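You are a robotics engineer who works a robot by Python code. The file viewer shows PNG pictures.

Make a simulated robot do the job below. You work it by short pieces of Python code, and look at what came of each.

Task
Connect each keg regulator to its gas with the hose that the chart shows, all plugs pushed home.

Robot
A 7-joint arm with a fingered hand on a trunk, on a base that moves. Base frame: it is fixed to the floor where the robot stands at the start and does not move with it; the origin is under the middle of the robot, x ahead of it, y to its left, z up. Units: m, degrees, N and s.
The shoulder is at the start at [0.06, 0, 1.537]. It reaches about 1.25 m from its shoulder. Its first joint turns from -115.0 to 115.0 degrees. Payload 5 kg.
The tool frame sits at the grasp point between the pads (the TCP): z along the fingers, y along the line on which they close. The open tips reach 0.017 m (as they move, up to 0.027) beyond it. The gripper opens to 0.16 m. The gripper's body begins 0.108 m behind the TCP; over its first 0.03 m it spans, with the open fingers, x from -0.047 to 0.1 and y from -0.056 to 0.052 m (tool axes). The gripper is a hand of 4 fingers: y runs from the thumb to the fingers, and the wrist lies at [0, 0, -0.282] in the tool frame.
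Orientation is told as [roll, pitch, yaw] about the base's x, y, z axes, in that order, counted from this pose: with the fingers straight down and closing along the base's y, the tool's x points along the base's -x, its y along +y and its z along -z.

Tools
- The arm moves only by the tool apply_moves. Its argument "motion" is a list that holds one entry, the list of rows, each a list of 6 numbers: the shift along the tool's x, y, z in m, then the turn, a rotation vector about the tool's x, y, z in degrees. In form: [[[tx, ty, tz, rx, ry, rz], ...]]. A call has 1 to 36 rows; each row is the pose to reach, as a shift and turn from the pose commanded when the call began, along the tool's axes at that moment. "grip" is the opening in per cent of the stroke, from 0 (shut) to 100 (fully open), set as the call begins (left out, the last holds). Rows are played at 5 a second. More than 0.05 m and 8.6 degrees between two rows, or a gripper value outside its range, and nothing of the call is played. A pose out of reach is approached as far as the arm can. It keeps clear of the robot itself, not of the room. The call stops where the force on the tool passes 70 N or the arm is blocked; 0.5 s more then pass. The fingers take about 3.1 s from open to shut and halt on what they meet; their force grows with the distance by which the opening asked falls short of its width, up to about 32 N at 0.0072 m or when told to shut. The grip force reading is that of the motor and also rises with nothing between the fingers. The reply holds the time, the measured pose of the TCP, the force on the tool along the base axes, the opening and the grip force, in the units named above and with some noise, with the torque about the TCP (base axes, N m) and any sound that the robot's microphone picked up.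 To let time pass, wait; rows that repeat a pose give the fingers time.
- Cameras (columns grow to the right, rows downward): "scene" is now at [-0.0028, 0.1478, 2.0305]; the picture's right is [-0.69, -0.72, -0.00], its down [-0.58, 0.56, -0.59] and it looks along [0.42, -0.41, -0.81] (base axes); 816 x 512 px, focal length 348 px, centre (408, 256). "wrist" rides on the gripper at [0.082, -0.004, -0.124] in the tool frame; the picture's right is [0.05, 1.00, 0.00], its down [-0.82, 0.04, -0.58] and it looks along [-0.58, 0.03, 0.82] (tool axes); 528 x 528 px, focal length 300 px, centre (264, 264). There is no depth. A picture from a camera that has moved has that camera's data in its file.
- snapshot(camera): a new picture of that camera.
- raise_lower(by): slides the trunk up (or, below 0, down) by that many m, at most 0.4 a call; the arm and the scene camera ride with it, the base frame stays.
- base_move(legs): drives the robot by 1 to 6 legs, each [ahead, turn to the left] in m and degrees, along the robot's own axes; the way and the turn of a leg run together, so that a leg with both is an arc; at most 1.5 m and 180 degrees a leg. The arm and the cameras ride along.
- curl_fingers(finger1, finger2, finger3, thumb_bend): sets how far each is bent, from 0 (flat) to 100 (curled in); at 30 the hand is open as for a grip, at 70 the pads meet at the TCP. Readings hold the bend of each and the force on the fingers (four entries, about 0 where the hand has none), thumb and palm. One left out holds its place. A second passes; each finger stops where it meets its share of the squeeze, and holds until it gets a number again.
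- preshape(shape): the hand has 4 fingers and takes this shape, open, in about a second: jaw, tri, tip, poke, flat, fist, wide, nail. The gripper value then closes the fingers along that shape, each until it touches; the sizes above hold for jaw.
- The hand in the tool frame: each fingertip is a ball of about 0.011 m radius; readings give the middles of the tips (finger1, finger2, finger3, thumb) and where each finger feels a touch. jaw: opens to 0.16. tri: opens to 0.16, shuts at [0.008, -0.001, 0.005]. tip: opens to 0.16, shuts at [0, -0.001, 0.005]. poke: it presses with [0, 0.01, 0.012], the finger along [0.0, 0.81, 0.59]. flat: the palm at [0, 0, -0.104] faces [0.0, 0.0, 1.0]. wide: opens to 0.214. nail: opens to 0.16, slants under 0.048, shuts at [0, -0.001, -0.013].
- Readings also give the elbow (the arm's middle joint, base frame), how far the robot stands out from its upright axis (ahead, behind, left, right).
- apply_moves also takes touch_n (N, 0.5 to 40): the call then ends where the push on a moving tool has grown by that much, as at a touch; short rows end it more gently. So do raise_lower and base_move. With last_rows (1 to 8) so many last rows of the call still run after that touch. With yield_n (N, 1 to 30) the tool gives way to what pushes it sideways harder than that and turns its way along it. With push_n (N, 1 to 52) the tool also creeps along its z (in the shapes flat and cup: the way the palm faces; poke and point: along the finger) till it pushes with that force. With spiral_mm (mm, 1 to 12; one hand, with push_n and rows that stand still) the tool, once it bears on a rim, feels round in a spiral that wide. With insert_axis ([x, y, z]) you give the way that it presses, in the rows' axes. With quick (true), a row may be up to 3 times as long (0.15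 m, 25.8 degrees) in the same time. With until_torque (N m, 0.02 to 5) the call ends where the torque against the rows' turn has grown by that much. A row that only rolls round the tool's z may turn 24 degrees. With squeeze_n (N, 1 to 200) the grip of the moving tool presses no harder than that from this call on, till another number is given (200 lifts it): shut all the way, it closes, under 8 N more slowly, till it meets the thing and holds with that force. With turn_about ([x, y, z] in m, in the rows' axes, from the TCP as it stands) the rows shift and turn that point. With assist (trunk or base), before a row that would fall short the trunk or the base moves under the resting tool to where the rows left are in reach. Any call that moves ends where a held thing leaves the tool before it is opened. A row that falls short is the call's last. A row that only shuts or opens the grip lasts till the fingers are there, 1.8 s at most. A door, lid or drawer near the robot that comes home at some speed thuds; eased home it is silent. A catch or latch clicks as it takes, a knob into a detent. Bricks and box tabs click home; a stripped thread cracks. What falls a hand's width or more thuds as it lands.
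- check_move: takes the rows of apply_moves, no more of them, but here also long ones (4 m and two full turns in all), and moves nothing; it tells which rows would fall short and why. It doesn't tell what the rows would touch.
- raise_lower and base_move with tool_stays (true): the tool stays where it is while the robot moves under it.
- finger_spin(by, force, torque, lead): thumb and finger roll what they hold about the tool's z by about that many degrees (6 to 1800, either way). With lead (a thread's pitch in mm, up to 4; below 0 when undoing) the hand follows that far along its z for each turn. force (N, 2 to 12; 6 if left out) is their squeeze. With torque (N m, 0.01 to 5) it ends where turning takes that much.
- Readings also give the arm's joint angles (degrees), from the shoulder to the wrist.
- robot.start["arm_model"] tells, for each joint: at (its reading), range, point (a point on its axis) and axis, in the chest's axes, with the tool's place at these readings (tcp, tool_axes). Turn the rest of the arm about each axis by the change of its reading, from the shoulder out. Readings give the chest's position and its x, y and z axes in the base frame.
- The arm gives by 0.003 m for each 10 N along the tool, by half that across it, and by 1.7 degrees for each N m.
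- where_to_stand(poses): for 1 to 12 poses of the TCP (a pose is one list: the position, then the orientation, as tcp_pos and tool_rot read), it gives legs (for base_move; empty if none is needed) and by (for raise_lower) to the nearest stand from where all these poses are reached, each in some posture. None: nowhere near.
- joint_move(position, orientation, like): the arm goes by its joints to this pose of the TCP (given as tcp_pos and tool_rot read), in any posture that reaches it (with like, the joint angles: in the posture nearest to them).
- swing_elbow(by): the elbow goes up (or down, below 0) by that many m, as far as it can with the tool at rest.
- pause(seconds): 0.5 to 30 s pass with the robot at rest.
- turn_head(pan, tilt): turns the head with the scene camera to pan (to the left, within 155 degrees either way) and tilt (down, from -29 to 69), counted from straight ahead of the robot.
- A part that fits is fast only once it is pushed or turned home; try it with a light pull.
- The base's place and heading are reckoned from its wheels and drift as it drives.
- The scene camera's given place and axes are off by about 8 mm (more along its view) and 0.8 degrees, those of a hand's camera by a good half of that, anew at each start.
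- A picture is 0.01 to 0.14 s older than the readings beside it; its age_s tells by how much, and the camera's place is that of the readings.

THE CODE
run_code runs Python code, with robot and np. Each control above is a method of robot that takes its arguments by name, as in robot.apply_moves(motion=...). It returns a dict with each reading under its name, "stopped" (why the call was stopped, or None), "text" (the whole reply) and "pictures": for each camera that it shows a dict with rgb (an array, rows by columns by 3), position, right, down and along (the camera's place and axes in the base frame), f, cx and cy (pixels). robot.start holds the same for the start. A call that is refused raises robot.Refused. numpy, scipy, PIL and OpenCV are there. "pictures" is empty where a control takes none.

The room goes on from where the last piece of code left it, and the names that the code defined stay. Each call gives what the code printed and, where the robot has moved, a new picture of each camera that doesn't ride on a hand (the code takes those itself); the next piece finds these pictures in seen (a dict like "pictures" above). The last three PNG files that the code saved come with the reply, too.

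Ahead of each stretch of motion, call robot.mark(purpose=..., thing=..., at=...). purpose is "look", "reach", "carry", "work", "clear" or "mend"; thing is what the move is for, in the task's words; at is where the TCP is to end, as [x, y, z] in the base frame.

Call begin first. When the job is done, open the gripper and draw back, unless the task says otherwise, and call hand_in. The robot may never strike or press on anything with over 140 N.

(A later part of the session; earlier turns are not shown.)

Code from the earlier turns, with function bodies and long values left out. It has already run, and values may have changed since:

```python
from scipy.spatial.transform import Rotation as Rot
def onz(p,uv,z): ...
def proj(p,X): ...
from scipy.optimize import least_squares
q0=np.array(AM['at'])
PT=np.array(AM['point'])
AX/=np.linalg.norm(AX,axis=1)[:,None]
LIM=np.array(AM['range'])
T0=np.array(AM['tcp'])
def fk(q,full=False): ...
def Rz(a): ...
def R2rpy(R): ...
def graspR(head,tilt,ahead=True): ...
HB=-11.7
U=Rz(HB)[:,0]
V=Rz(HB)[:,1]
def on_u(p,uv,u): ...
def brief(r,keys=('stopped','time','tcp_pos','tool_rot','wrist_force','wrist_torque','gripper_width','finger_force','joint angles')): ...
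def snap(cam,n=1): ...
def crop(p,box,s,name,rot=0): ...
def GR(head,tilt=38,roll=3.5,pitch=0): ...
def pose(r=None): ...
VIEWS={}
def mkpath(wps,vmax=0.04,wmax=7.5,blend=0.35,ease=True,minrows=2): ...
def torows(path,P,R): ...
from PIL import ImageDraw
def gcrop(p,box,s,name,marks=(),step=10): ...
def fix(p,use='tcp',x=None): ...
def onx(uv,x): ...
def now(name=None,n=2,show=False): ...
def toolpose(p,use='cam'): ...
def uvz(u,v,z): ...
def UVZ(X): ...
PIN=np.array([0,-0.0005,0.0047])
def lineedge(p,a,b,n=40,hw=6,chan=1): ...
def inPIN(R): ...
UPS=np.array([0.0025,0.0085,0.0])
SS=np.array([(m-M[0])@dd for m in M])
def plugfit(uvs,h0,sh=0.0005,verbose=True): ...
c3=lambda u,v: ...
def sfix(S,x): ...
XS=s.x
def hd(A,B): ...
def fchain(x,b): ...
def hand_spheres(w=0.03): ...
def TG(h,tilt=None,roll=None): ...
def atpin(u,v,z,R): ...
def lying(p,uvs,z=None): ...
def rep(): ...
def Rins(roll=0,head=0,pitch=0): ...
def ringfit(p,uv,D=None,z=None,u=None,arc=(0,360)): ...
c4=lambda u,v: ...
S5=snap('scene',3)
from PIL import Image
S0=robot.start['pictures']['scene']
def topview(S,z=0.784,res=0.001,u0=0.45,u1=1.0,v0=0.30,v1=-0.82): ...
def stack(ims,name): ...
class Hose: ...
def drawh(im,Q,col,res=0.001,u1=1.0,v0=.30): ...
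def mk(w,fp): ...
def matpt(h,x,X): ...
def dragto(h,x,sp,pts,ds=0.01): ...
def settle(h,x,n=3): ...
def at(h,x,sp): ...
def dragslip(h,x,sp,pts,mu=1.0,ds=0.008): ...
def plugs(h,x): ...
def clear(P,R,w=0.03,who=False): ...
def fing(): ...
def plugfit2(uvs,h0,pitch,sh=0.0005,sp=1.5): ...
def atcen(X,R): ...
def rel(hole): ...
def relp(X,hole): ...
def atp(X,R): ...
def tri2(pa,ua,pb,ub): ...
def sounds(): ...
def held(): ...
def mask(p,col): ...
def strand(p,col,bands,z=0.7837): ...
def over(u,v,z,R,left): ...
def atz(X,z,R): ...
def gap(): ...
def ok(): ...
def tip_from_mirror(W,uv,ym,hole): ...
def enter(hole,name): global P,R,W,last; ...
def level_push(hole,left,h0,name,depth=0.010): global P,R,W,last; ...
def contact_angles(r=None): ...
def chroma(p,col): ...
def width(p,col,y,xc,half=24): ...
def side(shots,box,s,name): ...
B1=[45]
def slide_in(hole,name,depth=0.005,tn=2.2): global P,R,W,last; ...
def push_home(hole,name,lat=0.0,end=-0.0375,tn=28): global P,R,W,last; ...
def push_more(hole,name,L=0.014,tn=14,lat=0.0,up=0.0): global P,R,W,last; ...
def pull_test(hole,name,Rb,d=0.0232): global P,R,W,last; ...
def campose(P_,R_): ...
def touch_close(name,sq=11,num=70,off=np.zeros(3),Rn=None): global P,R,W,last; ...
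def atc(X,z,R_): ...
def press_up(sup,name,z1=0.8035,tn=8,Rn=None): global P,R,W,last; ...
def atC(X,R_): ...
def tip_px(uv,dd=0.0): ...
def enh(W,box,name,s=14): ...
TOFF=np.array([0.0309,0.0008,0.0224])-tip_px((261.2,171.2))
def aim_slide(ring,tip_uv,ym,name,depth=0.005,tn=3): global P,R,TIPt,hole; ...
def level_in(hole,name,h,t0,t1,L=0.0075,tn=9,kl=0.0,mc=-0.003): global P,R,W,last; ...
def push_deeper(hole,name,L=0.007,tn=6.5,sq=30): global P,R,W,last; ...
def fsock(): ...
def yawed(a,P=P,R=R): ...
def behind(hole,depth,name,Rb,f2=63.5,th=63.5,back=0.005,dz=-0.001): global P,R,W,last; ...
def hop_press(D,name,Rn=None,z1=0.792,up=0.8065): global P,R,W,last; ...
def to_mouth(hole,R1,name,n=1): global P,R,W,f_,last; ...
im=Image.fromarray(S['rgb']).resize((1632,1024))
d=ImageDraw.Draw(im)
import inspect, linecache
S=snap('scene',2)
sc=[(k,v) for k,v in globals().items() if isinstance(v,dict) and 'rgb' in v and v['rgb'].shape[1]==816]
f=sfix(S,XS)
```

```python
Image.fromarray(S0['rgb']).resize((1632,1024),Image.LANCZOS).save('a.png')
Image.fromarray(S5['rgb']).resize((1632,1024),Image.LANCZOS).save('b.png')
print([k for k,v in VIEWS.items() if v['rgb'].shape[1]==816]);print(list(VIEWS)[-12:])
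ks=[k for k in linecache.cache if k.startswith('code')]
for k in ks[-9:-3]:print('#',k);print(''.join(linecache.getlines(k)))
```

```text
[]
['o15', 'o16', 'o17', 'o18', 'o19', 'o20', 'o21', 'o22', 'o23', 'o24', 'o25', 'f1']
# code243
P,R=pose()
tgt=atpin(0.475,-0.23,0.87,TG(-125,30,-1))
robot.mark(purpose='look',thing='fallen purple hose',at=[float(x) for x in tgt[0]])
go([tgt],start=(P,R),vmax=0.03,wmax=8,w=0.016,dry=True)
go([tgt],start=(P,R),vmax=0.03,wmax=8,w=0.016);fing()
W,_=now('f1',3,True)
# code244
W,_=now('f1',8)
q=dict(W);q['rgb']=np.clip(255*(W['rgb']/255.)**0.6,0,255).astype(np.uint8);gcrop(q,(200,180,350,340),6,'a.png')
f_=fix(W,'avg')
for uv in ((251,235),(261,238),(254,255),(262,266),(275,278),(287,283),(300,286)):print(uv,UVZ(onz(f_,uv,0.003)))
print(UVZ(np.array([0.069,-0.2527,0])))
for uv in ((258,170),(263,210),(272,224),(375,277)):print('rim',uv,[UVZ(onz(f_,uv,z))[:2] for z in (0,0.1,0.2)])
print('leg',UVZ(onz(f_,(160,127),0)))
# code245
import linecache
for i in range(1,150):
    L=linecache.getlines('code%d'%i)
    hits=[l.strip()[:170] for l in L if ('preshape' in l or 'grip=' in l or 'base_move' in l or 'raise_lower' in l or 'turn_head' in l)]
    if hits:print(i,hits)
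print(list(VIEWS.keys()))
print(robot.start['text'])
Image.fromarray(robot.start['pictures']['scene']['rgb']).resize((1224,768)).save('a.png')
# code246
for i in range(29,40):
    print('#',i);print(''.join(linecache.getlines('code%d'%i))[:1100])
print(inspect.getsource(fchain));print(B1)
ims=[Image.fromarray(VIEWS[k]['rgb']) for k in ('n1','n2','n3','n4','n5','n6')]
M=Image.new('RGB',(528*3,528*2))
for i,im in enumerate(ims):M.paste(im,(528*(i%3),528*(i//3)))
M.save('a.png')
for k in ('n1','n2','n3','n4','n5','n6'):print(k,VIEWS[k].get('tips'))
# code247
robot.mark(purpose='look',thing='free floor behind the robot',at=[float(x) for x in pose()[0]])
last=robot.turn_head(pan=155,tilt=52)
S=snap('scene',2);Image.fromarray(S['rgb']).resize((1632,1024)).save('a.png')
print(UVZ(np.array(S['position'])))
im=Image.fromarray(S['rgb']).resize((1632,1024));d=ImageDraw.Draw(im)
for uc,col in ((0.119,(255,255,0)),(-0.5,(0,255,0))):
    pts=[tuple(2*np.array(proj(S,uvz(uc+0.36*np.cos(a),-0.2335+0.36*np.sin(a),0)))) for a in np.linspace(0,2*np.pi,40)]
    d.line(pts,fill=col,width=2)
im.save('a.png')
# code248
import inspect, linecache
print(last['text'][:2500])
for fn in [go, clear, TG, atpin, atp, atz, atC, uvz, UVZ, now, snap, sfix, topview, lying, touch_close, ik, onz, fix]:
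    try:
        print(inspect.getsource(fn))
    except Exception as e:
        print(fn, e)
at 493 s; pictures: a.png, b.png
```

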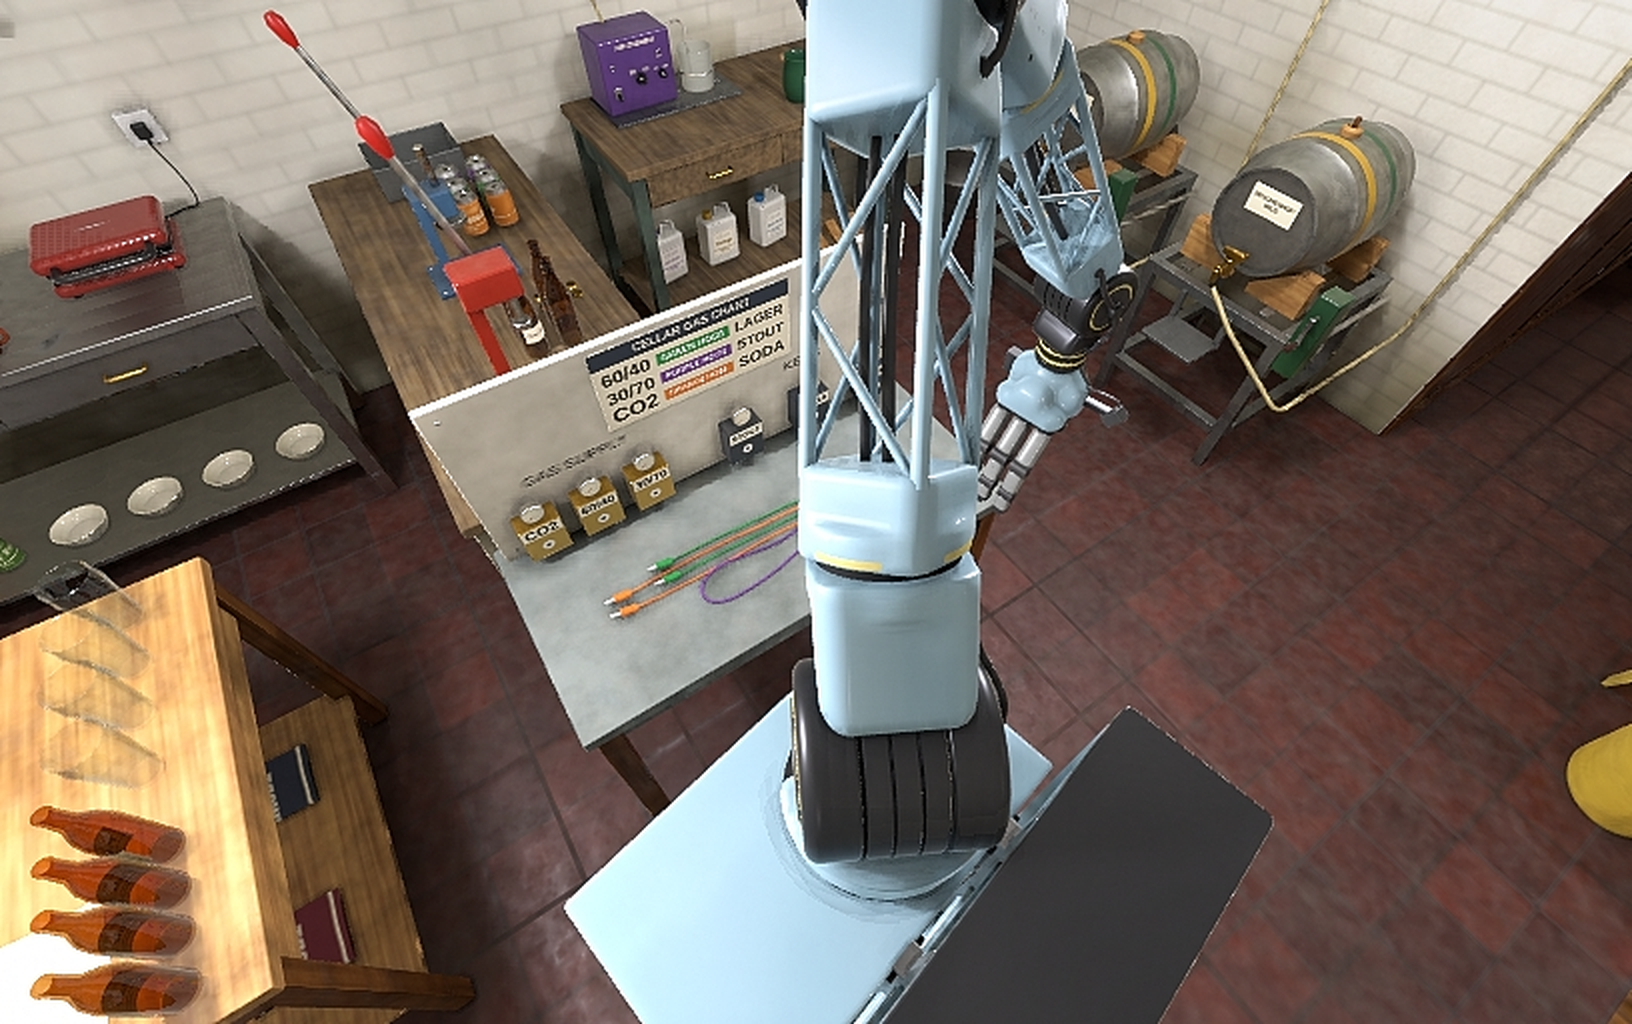

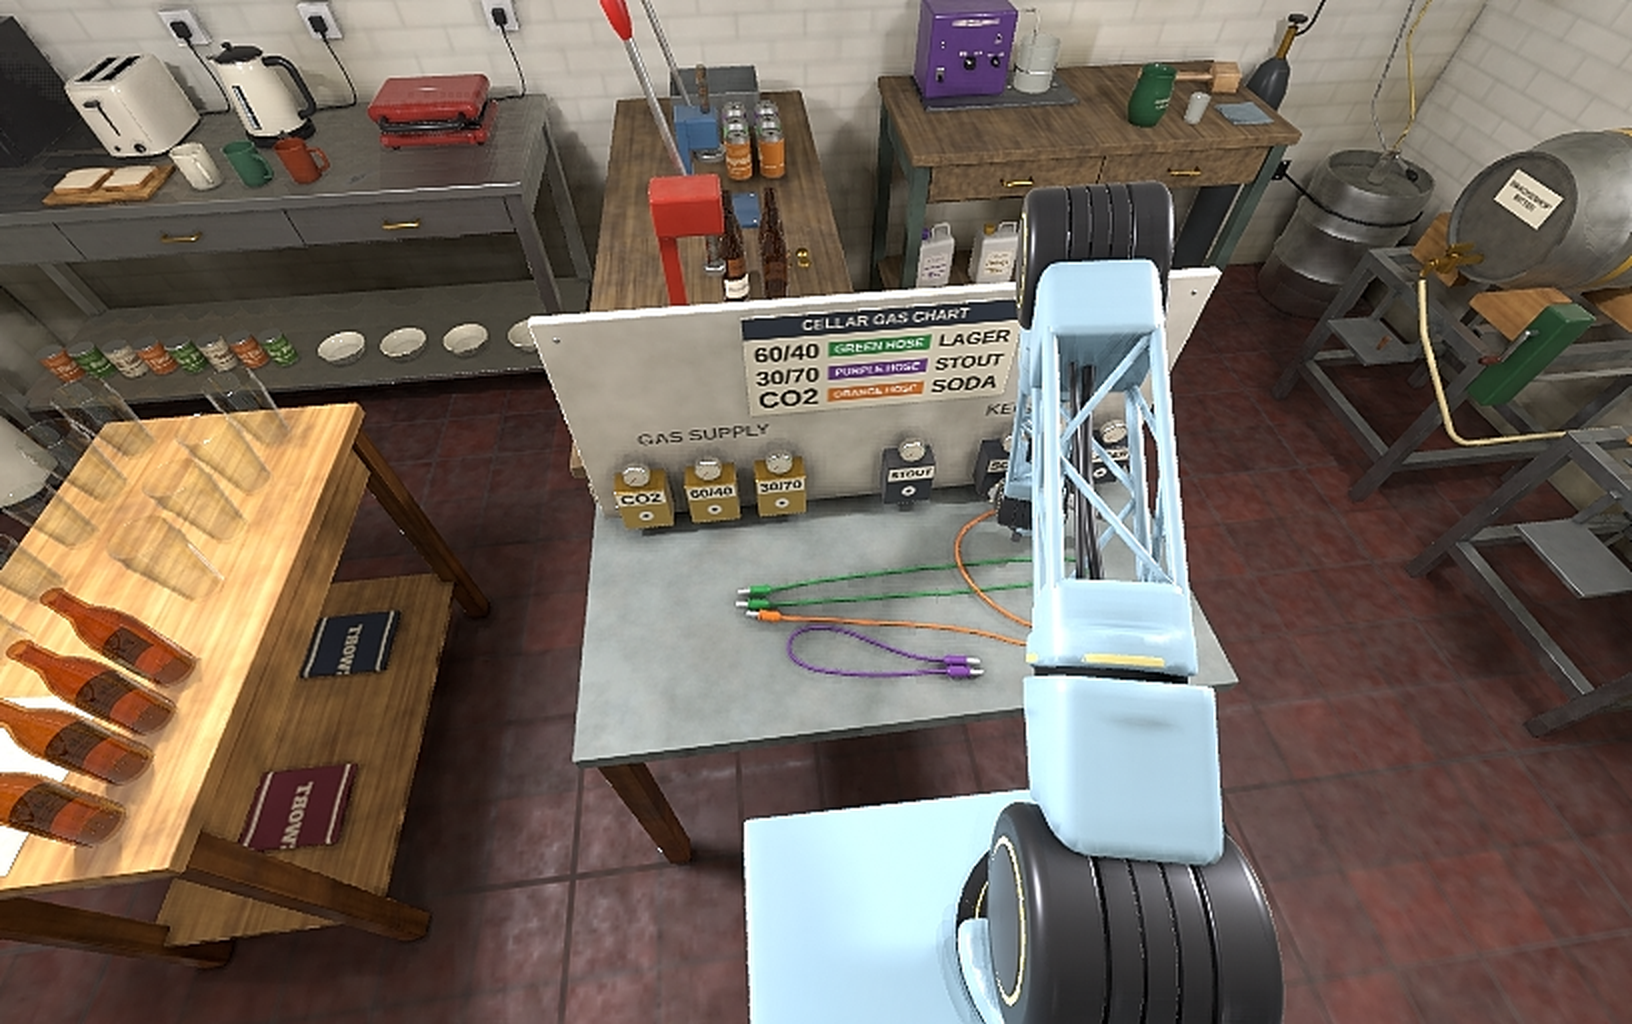

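```python
W=VIEWS['f1']
q=dict(W);q['rgb']=np.clip(255*(W['rgb']/255.)**0.6,0,255).astype(np.uint8);gcrop(q,(0,0,528,528),2,'a.png',step=50);gcrop(q,(200,180,350,340),6,'b.png')
f0=sfix(S0,XS)
for nm,uv,z in [('kegleg',(1198,460),0),('kegleg2',(1100,390),0),('wallcorner',(1380,432),0),('bucket',(1600,830),0),('bucket',(1568,770),0.25),('woodleg',(385,718),0),('woodleg2',(470,990),0),('far',(1632,1000),0)]:
    print(nm,z,UVZ(onz(f0,(uv[0]/2,uv[1]/2),z)))
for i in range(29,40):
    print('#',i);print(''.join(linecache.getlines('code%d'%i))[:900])
```

```text
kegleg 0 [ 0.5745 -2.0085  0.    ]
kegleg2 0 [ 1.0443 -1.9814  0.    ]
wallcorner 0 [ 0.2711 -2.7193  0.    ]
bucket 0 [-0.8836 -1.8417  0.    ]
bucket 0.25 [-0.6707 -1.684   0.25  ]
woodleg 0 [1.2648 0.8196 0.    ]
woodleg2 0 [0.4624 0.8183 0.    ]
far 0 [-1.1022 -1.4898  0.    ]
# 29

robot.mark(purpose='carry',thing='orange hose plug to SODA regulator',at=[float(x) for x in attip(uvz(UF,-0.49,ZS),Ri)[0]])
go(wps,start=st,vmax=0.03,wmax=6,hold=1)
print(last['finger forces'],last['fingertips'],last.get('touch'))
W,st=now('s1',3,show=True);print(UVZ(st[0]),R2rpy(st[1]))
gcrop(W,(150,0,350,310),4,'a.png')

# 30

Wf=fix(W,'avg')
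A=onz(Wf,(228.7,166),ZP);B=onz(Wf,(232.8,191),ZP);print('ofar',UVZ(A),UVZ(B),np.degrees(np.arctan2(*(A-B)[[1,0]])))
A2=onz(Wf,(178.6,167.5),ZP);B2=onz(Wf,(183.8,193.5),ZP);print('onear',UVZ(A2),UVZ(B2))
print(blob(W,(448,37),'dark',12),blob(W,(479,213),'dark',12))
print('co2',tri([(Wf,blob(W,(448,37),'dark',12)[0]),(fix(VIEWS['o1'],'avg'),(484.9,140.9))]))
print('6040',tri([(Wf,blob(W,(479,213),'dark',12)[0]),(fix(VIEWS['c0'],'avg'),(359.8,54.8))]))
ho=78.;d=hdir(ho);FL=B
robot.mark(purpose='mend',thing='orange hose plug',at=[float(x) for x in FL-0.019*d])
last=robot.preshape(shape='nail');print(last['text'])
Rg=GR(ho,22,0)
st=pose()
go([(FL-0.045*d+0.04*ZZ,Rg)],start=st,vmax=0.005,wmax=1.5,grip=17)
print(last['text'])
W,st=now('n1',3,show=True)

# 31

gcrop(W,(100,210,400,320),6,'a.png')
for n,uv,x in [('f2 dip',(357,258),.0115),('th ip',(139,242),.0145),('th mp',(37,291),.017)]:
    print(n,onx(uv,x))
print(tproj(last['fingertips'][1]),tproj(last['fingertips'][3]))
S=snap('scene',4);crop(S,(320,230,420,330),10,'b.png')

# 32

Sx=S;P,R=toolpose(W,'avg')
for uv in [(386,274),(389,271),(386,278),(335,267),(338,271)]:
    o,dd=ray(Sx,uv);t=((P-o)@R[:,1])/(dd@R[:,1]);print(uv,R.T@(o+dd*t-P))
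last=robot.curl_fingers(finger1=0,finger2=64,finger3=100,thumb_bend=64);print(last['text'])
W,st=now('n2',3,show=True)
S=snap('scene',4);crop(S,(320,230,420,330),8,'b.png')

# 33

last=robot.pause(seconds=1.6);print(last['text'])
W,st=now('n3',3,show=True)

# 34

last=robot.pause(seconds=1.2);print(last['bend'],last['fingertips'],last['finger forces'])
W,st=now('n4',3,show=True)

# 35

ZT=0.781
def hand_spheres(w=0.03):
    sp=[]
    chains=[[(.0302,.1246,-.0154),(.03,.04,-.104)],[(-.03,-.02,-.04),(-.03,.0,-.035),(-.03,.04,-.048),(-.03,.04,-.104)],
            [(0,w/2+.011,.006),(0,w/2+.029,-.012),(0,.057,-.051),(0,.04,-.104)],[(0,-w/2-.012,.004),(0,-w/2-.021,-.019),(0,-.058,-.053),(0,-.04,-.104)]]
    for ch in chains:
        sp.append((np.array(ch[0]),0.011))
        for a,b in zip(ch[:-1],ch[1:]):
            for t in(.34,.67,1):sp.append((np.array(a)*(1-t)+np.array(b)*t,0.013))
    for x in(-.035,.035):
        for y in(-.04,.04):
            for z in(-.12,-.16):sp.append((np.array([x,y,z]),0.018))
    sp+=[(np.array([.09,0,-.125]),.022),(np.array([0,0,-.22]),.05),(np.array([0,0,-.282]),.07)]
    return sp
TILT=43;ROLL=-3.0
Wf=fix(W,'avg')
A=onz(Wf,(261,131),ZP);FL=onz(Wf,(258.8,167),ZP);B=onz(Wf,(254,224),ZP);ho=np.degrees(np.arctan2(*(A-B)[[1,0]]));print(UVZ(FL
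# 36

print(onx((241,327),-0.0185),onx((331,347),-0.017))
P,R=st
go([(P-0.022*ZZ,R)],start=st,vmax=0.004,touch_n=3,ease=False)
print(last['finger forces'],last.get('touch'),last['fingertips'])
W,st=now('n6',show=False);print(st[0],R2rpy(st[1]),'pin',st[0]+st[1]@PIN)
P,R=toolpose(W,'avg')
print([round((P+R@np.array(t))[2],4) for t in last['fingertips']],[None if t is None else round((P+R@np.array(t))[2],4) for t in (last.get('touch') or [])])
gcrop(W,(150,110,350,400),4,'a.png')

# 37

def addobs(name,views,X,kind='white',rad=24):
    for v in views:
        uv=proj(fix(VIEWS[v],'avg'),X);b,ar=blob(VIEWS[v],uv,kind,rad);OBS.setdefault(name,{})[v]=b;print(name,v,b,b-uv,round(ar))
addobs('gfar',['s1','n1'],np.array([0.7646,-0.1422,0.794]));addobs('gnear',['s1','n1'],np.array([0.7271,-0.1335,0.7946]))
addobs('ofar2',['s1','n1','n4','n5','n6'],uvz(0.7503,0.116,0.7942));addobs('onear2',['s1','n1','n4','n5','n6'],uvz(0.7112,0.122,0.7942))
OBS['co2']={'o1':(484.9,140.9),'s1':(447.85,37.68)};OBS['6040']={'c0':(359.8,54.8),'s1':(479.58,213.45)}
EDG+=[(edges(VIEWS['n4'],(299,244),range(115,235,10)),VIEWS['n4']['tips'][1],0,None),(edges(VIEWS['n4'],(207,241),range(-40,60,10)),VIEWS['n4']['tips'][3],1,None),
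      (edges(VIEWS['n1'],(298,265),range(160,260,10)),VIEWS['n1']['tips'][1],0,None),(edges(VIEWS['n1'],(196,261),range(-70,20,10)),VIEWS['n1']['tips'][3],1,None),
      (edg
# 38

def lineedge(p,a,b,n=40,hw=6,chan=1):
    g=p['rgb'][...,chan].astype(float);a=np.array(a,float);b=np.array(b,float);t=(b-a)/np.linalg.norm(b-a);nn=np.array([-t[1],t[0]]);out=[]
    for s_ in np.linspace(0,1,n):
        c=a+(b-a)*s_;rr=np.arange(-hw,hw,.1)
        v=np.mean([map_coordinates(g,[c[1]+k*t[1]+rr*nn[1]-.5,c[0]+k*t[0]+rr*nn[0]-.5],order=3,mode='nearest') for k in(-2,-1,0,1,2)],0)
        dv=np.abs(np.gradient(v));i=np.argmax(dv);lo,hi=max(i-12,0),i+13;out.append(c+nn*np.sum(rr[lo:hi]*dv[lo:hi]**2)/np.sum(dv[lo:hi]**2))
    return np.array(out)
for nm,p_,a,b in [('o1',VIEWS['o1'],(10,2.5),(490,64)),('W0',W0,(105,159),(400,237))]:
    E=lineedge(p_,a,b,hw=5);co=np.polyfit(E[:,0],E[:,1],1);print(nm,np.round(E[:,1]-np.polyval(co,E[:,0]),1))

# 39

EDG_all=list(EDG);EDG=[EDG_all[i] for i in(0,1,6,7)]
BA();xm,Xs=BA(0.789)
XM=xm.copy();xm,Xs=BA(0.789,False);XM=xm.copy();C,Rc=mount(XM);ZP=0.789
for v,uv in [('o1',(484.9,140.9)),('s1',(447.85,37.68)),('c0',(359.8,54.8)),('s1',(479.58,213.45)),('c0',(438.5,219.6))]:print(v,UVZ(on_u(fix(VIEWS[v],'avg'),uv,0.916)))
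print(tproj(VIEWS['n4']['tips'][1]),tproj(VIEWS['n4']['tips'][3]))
at 493 s; pictures: a.png, b.png
```

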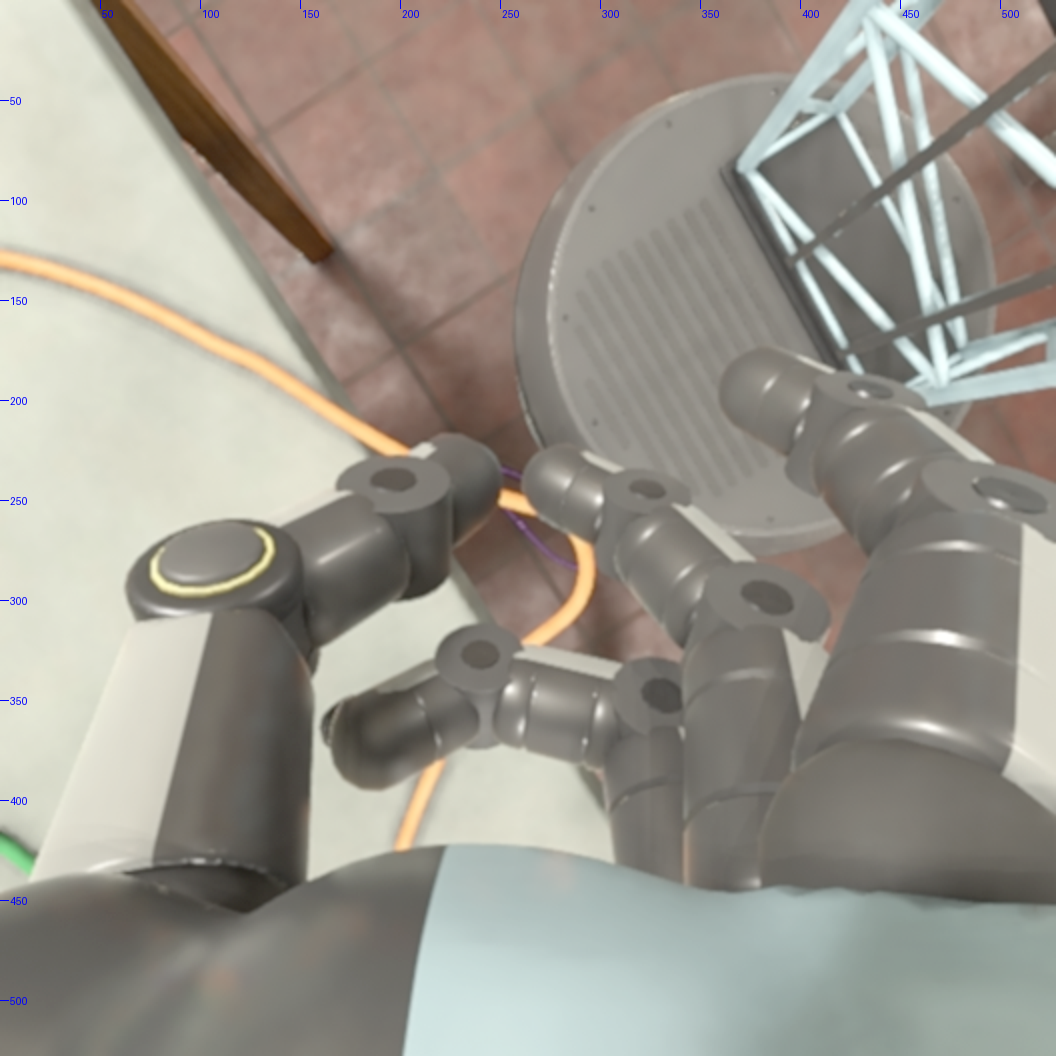

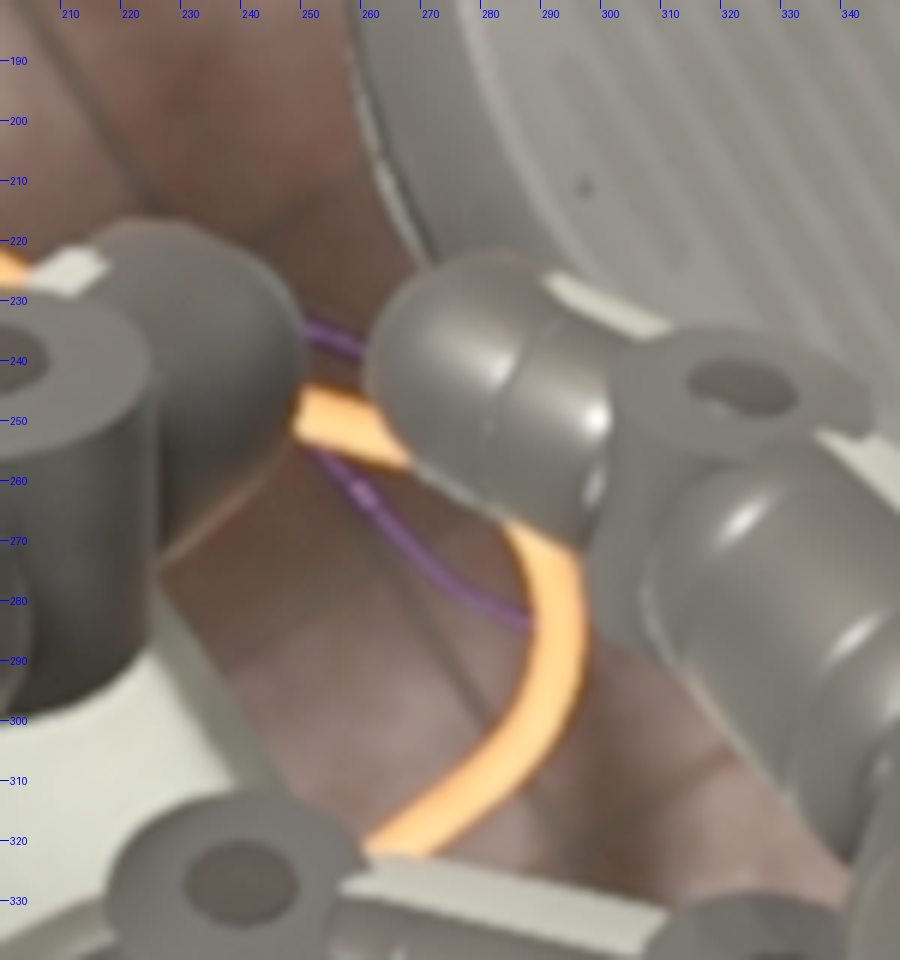

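```python
p=VIEWS['n1'];gcrop(p,(0,100,528,528),2,'a.png',step=50);print(p['tips'])
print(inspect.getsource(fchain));print(B1)
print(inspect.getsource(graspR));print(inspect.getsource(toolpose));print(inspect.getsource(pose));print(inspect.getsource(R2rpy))
print(PT,AX,q0,T0)
print(UPS,SS,TOFF)
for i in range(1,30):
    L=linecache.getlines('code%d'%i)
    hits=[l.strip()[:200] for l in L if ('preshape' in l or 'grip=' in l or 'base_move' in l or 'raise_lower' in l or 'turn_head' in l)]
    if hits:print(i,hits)
```

```text
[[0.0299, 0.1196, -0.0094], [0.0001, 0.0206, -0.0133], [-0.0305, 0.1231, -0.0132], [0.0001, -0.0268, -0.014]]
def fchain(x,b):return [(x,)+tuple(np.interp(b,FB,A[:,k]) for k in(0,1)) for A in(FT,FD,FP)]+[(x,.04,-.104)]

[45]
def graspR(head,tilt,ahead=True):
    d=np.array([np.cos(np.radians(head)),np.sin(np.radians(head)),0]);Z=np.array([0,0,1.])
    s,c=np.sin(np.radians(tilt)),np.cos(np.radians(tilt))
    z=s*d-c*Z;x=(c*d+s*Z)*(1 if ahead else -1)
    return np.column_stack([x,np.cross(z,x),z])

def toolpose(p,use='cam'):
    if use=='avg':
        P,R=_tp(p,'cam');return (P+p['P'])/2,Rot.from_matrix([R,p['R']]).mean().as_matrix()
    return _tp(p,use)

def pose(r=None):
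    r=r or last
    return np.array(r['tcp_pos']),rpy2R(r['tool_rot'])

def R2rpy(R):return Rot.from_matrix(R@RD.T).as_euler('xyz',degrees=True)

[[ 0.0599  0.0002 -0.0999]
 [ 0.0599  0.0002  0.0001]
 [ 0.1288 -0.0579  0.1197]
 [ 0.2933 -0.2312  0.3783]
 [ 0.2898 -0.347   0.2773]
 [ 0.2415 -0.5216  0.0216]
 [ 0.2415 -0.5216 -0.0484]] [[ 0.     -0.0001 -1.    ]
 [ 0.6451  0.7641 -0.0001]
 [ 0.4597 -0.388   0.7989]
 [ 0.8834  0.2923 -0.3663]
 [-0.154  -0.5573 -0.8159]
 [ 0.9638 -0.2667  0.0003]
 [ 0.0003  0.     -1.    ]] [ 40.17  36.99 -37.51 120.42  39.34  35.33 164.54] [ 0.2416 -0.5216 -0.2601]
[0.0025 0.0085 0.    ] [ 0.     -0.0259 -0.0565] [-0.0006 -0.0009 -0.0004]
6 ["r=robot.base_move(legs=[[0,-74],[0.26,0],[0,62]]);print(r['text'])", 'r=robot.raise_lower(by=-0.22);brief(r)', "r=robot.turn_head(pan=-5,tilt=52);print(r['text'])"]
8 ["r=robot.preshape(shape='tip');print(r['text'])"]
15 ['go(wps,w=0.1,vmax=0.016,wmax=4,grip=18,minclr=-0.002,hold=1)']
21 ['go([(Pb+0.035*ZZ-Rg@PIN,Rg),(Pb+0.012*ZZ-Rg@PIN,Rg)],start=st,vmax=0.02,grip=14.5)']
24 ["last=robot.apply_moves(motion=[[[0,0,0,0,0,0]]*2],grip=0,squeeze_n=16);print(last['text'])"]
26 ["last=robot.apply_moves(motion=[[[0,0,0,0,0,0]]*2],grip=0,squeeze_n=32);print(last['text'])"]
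at 493 s; pictures: a.png
```

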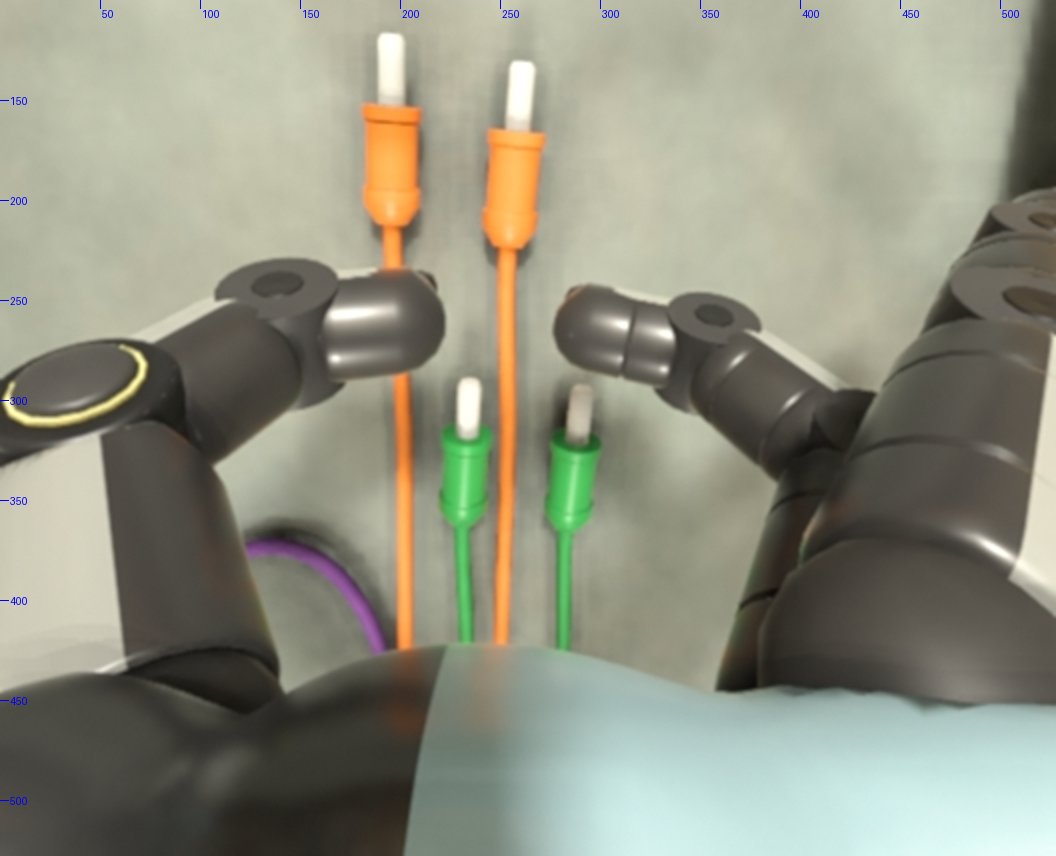

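```python
P,R=pose()
robot.mark(purpose='mend',thing='fallen purple hose: make room to pick it up',at=[float(x) for x in P-0.12*U])
last=robot.turn_head(pan=-5,tilt=52)
last=robot.base_move(legs=[[-0.12,0]]);print(last['text'])
W,_=now('f2',6)
q=dict(W);q['rgb']=np.clip(255*(W['rgb']/255.)**0.6,0,255).astype(np.uint8);gcrop(q,(0,0,528,528),2,'a.png',step=50)
```

```text
time: 497.5
tcp_pos: [0.3032, -0.297, 0.8751]
tool_rot: [-1.1, 29.9, 42.9]
wrist_force: [0.6, -0.1, -0.3]
wrist_torque: [0.01, 0.05, 0.01]
gripper_width: 0.0653
finger_force: 0.0
shape: fingers
bend: [45.0, 68.0, 100.0, 70.0]
finger forces: [0.0, 0.0, 0.0, 0.1, 0.0, 0.0]
fingertips: [[0.0298, 0.0601, 0.0063], [0.0007, 0.0141, 0.007], [-0.0295, -0.0247, -0.0531], [-0.0001, -0.0151, 0.0041]]
joint angles: [-3.8, 53.1, 14.9, 136.9, 114.1, -34.5, 118.6]
elbow: [0.4349, -0.292, 1.5718]
trunk travel left (down, up): [-0.66, 0.33]
robot x, y, heading: [-0.0502, -0.231, -11.6]
stands out: [0.566, 0.31, 0.35, 0.35]
chest position: [-0.0479, -0.2308, 1.3053]
chest axes: [[0.9783, -0.2071, -0.0004], [0.2071, 0.9783, -0.0002], [0.0004, 0.0001, 1.0]]
head pan, tilt: [-4.9, 52.1]
stops so far: 1, the hardest at 79 N
at 497 s; pictures: scene, a.png
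```

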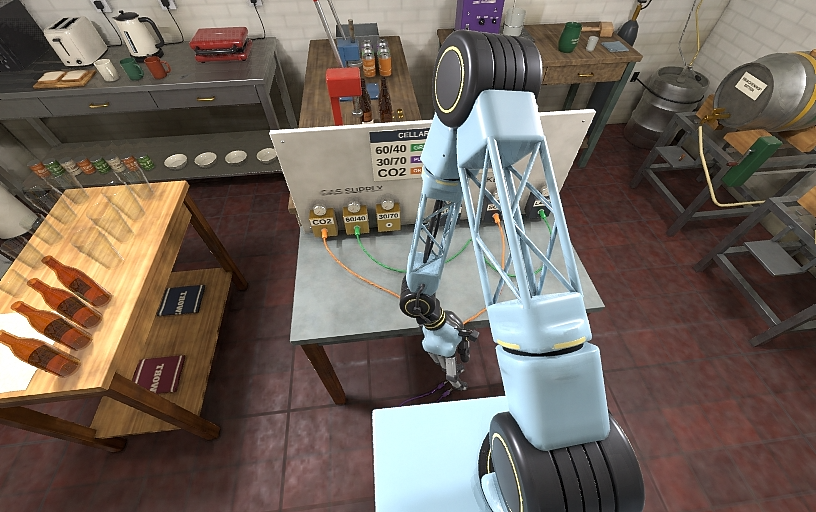

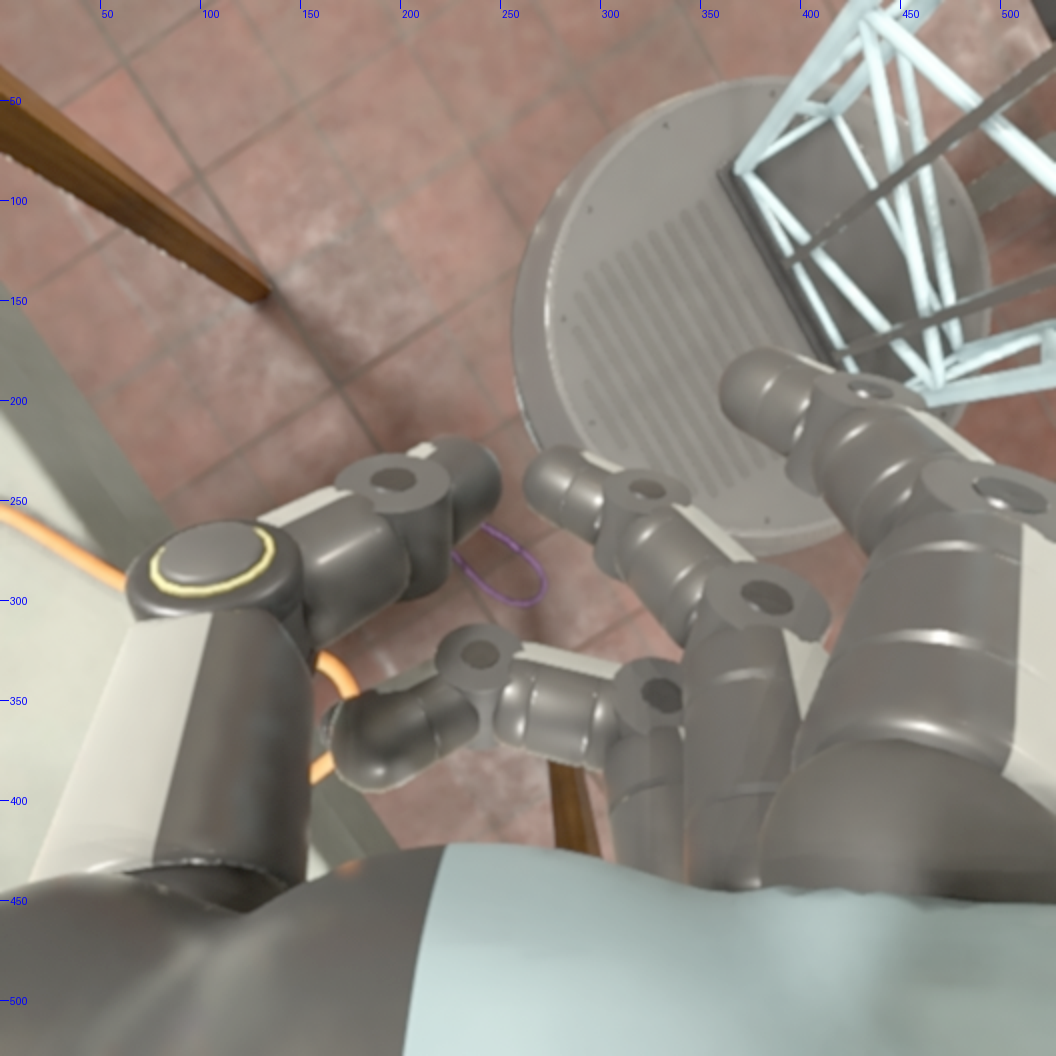

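```python
S=snap('scene',10)
q=dict(S);q['rgb']=np.clip(255*(S['rgb']/255.)**0.55,0,255).astype(np.uint8);gcrop(q,(385,350,505,420),12,'a.png')
f_=fix(W,'avg')
for uv in ((242,263),(258,273),(272,291),(262,301),(248,297),(228,278)):print(uv,UVZ(onz(f_,uv,0.003)))
print('leg',UVZ(onz(f_,(130,148),0)))
```

```text
(242, 263) [ 0.4531 -0.187   0.003 ]
(258, 273) [ 0.4247 -0.129   0.003 ]
(272, 291) [ 0.4165 -0.0503  0.003 ]
(262, 301) [ 0.4643 -0.0386  0.003 ]
(248, 297) [ 0.4981 -0.0761  0.003 ]
(228, 278) [ 0.5214 -0.1684  0.003 ]
leg [ 0.5653 -0.7035  0.    ]
at 497 s; pictures: a.png
```

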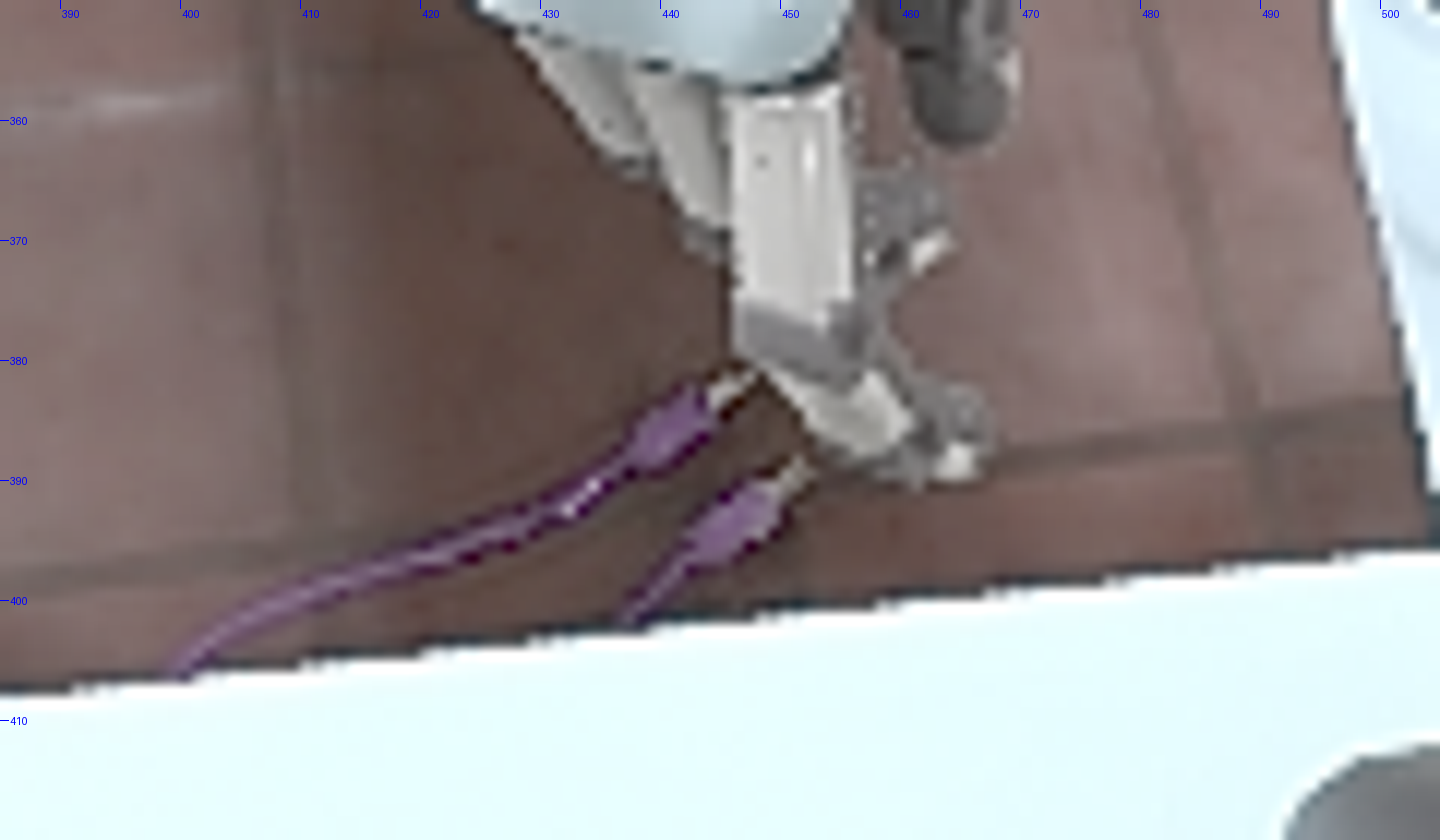

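```python
f=sfix(S,XS)
for nm,a,b in (('far',(447.7,380.8),(437.3,388.2)),('near',(452.2,388.3),(442.5,396.6))):
    A=onz(f,a,0.01);B=onz(f,b,0.008);print(nm,UVZ(A),UVZ(B),hd(A,B),np.linalg.norm(A-B))
for uv in ((399,406),(410,399.5),(425,395),(433,391.5),(437,401.5)):print(uv,UVZ(onz(f,uv,0.003)))
print('table leg',UVZ(onz(f,(341,403),0)))
# apron of the table
for uv in ((0,142),(25,180),(62,250),(0,215),(38,258)):
    print(uv,UVZ(on_u(f_,uv,0.515)),UVZ(on_u(f_,uv,0.545)))
```

```text
far [ 0.5675 -0.3042  0.01  ] [ 0.5378 -0.2457  0.008 ] -63.1 0.06572127350983031
near [ 0.5281 -0.3199  0.01  ] [ 0.4946 -0.2646  0.008 ] -58.7 0.06471283296659998
(399, 406) [ 0.4765 -0.0454  0.003 ]
(410, 399.5) [ 0.5007 -0.1026  0.003 ]
(425, 395) [ 0.5135 -0.1797  0.003 ]
(433, 391.5) [ 0.5257 -0.2221  0.003 ]
(437, 401.5) [ 0.476  -0.2342  0.003 ]
table leg [0.524  0.2381 0.    ]
(0, 142) [ 0.515  -0.4375  0.7285] [ 0.545  -0.4752  0.674 ]
(25, 180) [ 0.515  -0.3959  0.7298] [ 0.545  -0.4259  0.6755]
(62, 250) [ 0.515  -0.318   0.7449] [ 0.545  -0.3337  0.6934]
(0, 215) [ 0.515  -0.3523  0.7877] [ 0.545  -0.3743  0.744 ]
(38, 258) [ 0.515  -0.3123  0.7797] [ 0.545  -0.3269  0.7345]
at 497 s; pictures: none, as the robot has not moved
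```

```python
print('th ip',onx((139,242),.0145),'f2 dip',onx((357,258),.0115),'th mp',onx((37,291),.017))
def armpts(q,chest,hdg):
    p,r,pts=fk(q,True);Rw=Rz(hdg)
    return [chest+Rw@x for x in pts]+[chest+Rw@p],Rw@r
def boxd(X,lo,hi):return np.linalg.norm(np.maximum(np.maximum(np.array(lo)-X,X-np.array(hi)),0),axis=-1)
def armclr(q,chest,hdg):
    pts,Rt=armpts(q,chest,hdg);S_,E_,W_,T_=pts[1],pts[3],pts[6],pts[7]
    sp=[(S_+(E_-S_)*t,0.085) for t in np.linspace(0,1,8)]+[(E_,0.105)]+[(E_+(pts[5]-E_)*t,0.085-0.02*t) for t in np.linspace(0,1,8)]+[(W_,0.065)]+[(T_+Rt@np.array(c),r_) for c,r_ in (((0,0,-0.2),0.06),((0,0,-0.13),0.07),((0.09,0,-0.125),0.03),((0,0.06,-0.05),0.07),((0,-0.03,-0.05),0.05))]
    X=np.array([UVZ(c) for c,_ in sp]);rad=np.array([r_ for _,r_ in sp])
    d={'top':boxd(X,(0.515,-0.757,0.745),(1.0,0.275,0.79)),'apron':boxd(X,(0.54,-0.73,0.67),(1.0,0.25,0.78)),'orange':boxd(X,(0.46,-0.36,0.74),(0.52,-0.16,0.80)),'legs':np.minimum(boxd(X,(0.53,-0.74,0),(0.6,-0.68,0.78)),boxd(X,(0.52,0.19,0),(0.6,0.26,0.78)))}
    return {k:round(float((v-rad).min()),3) for k,v in d.items()},UVZ(E_)
chest=np.array(last['chest position']);hdg=np.degrees(np.arctan2(last['chest axes'][0][1],last['chest axes'][0][0]));qn=np.array(last['joint angles'])
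print(armclr(qn,chest,hdg),UVZ(np.array(last['elbow'])),UVZ(armpts(qn,chest,hdg)[0][-1]),UVZ(pose()[0]))
def ik3(P,R,chest,hdg,qi,j3):
    Pc=Rz(-hdg)@(np.array(P)-chest);Rc=Rz(-hdg)@R
    def f(q):
        p,r=fk(q);return np.r_[p-Pc,0.3*Rot.from_matrix(r@Rc.T).as_rotvec(),0.1*np.radians(q[2]-j3),0.0002*np.radians(q-qi)]
    s=least_squares(f,np.clip(qi,LIM[:,0]+1,LIM[:,1]-1),bounds=(LIM[:,0],LIM[:,1]));return s.x,np.linalg.norm(s.fun[:6])
for cz in (0.66,0.85):
  ch=chest.copy();ch[2]=cz
  for sg in (1,-1):
    qi=qn.copy()
    for j3 in sg*np.array([15,40,60,80,100,120]):
        qq,e=ik3(uvz(0.508,-0.287,0.0),TG(-59,0,0),ch,hdg,qi,j3);qi=qq
        print(cz,np.round(qq),round(e,4),armclr(qq,ch,hdg))
```

```text
th ip [ 0.0145 -0.0466 -0.0234] f2 dip [ 0.0115  0.0442 -0.0218] th mp [ 0.017  -0.0649 -0.0583]
({'top': 0.06, 'apron': 0.084, 'orange': 0.024, 'legs': 0.364}, array([ 0.4825, -0.1985,  1.5718])) [ 0.4851 -0.1977  1.5718] [ 0.3556 -0.2295  0.8755] [ 0.3571 -0.2293  0.8751]
0.66 [ 50.  92.  27.  90. 164. -41. 172.] 0.0913 ({'top': 0.081, 'apron': 0.054, 'orange': 0.159, 'legs': 0.05}, array([ 0.3958, -0.6029,  0.6019]))
0.66 [ 50.  93.  28.  90. 164. -42. 172.] 0.0913 ({'top': 0.088, 'apron': 0.06, 'orange': 0.164, 'legs': 0.052}, array([ 0.3915, -0.606 ,  0.5971]))
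0.66 [ 51.  93.  28.  89. 164. -42. 172.] 0.0918 ({'top': 0.093, 'apron': 0.065, 'orange': 0.168, 'legs': 0.054}, array([ 0.3882, -0.6083,  0.5931]))
0.66 [ 51.  94.  29.  89. 164. -43. 172.] 0.0927 ({'top': 0.098, 'apron': 0.07, 'orange': 0.172, 'legs': 0.056}, array([ 0.3849, -0.6104,  0.5892]))
0.66 [ 52.  94.  30.  88. 164. -44. 172.] 0.094 ({'top': 0.103, 'apron': 0.075, 'orange': 0.175, 'legs': 0.057}, array([ 0.3818, -0.6123,  0.5851]))
0.66 [ 52.  95.  30.  87. 164. -44. 172.] 0.0957 ({'top': 0.108, 'apron': 0.079, 'orange': 0.179, 'legs': 0.056}, array([ 0.3787, -0.6141,  0.581 ]))
0.66 [ 49.  92.  26.  91. 164. -40. 172.] 0.0922 ({'top': 0.073, 'apron': 0.047, 'orange': 0.153, 'legs': 0.047}, array([ 0.4012, -0.5988,  0.6077]))
0.66 [ 48.  91.  25.  92. 164. -39. 172.] 0.0937 ({'top': 0.067, 'apron': 0.041, 'orange': 0.147, 'legs': 0.045}, array([ 0.4058, -0.595 ,  0.6125]))
0.66 [ 47.  91.  24.  92. 164. -38. 172.] 0.0954 ({'top': 0.061, 'apron': 0.036, 'orange': 0.143, 'legs': 0.044}, array([ 0.4097, -0.5918,  0.6163]))
0.66 [ 47.  90.  24.  93. 164. -37. 172.] 0.0975 ({'top': 0.056, 'apron': 0.031, 'orange': 0.138, 'legs': 0.043}, array([ 0.4135, -0.5884,  0.62  ]))
0.66 [ 46.  90.  23.  93. 164. -37. 172.] 0.1 ({'top': 0.051, 'apron': 0.026, 'orange': 0.134, 'legs': 0.042}, array([ 0.4175, -0.5848,  0.6238]))
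0.66 [ 45.  89.  22.  93. 164. -36. 172.] 0.1029 ({'top': 0.045, 'apron': 0.021, 'orange': 0.129, 'legs': 0.042}, array([ 0.4216, -0.5809,  0.6276]))
0.85 [ 43. 114.  26.  61. 164. -48. 172.] 0.0581 ({'top': 0.073, 'apron': 0.05, 'orange': 0.104, 'legs': 0.102}, array([ 0.3952, -0.5236,  0.614 ]))
0.85 [ 43. 115.  27.  58. 164. -50. 172.] 0.0582 ({'top': 0.081, 'apron': 0.056, 'orange': 0.107, 'legs': 0.106}, array([ 0.3918, -0.5207,  0.6059]))
0.85 [ 43. 116.  28.  56. 164. -52. 172.] 0.0593 ({'top': 0.088, 'apron': 0.062, 'orange': 0.11, 'legs': 0.11}, array([ 0.3892, -0.5173,  0.5985]))
0.85 [ 43. 117.  29.  54. 164. -54. 172.] 0.0614 ({'top': 0.096, 'apron': 0.068, 'orange': 0.112, 'legs': 0.112}, array([ 0.3867, -0.5121,  0.5897]))
0.85 [ 23. 138. 100.   2. 103. -87. 172.] 0.0778 ({'top': 0.183, 'apron': 0.133, 'orange': 0.138, 'legs': 0.144}, array([ 0.3898, -0.3332,  0.4859]))
0.85 [ 23. 138. 120.   2.  83. -88. 172.] 0.0778 ({'top': 0.173, 'apron': 0.123, 'orange': 0.131, 'legs': 0.143}, array([ 0.396 , -0.3404,  0.4936]))
0.85 [ 43. 113.  25.  63. 164. -46. 172.] 0.0597 ({'top': 0.064, 'apron': 0.044, 'orange': 0.101, 'legs': 0.097}, array([ 0.3993, -0.5256,  0.6224]))
0.85 [ 42. 112.  24.  64. 164. -44. 172.] 0.0621 ({'top': 0.056, 'apron': 0.038, 'orange': 0.097, 'legs': 0.094}, array([ 0.4028, -0.5263,  0.6288]))
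0.85 [ 42. 111.  23.  65. 164. -43. 172.] 0.0647 ({'top': 0.051, 'apron': 0.034, 'orange': 0.094, 'legs': 0.093}, array([ 0.4057, -0.5265,  0.6336]))
0.85 [ 42. 110.  23.  66. 164. -42. 172.] 0.0677 ({'top': 0.046, 'apron': 0.03, 'orange': 0.091, 'legs': 0.091}, array([ 0.4087, -0.5263,  0.6381]))
0.85 [ 41. 110.  22.  67. 164. -41. 172.] 0.0711 ({'top': 0.041, 'apron': 0.026, 'orange': 0.088, 'legs': 0.089}, array([ 0.4117, -0.5258,  0.6424]))
0.85 [ 41. 109.  21.  68. 164. -40. 172.] 0.0748 ({'top': 0.036, 'apron': 0.022, 'orange': 0.084, 'legs': 0.088}, array([ 0.4147, -0.525 ,  0.6465]))
at 497 s; pictures: none, as the robot has not moved
```

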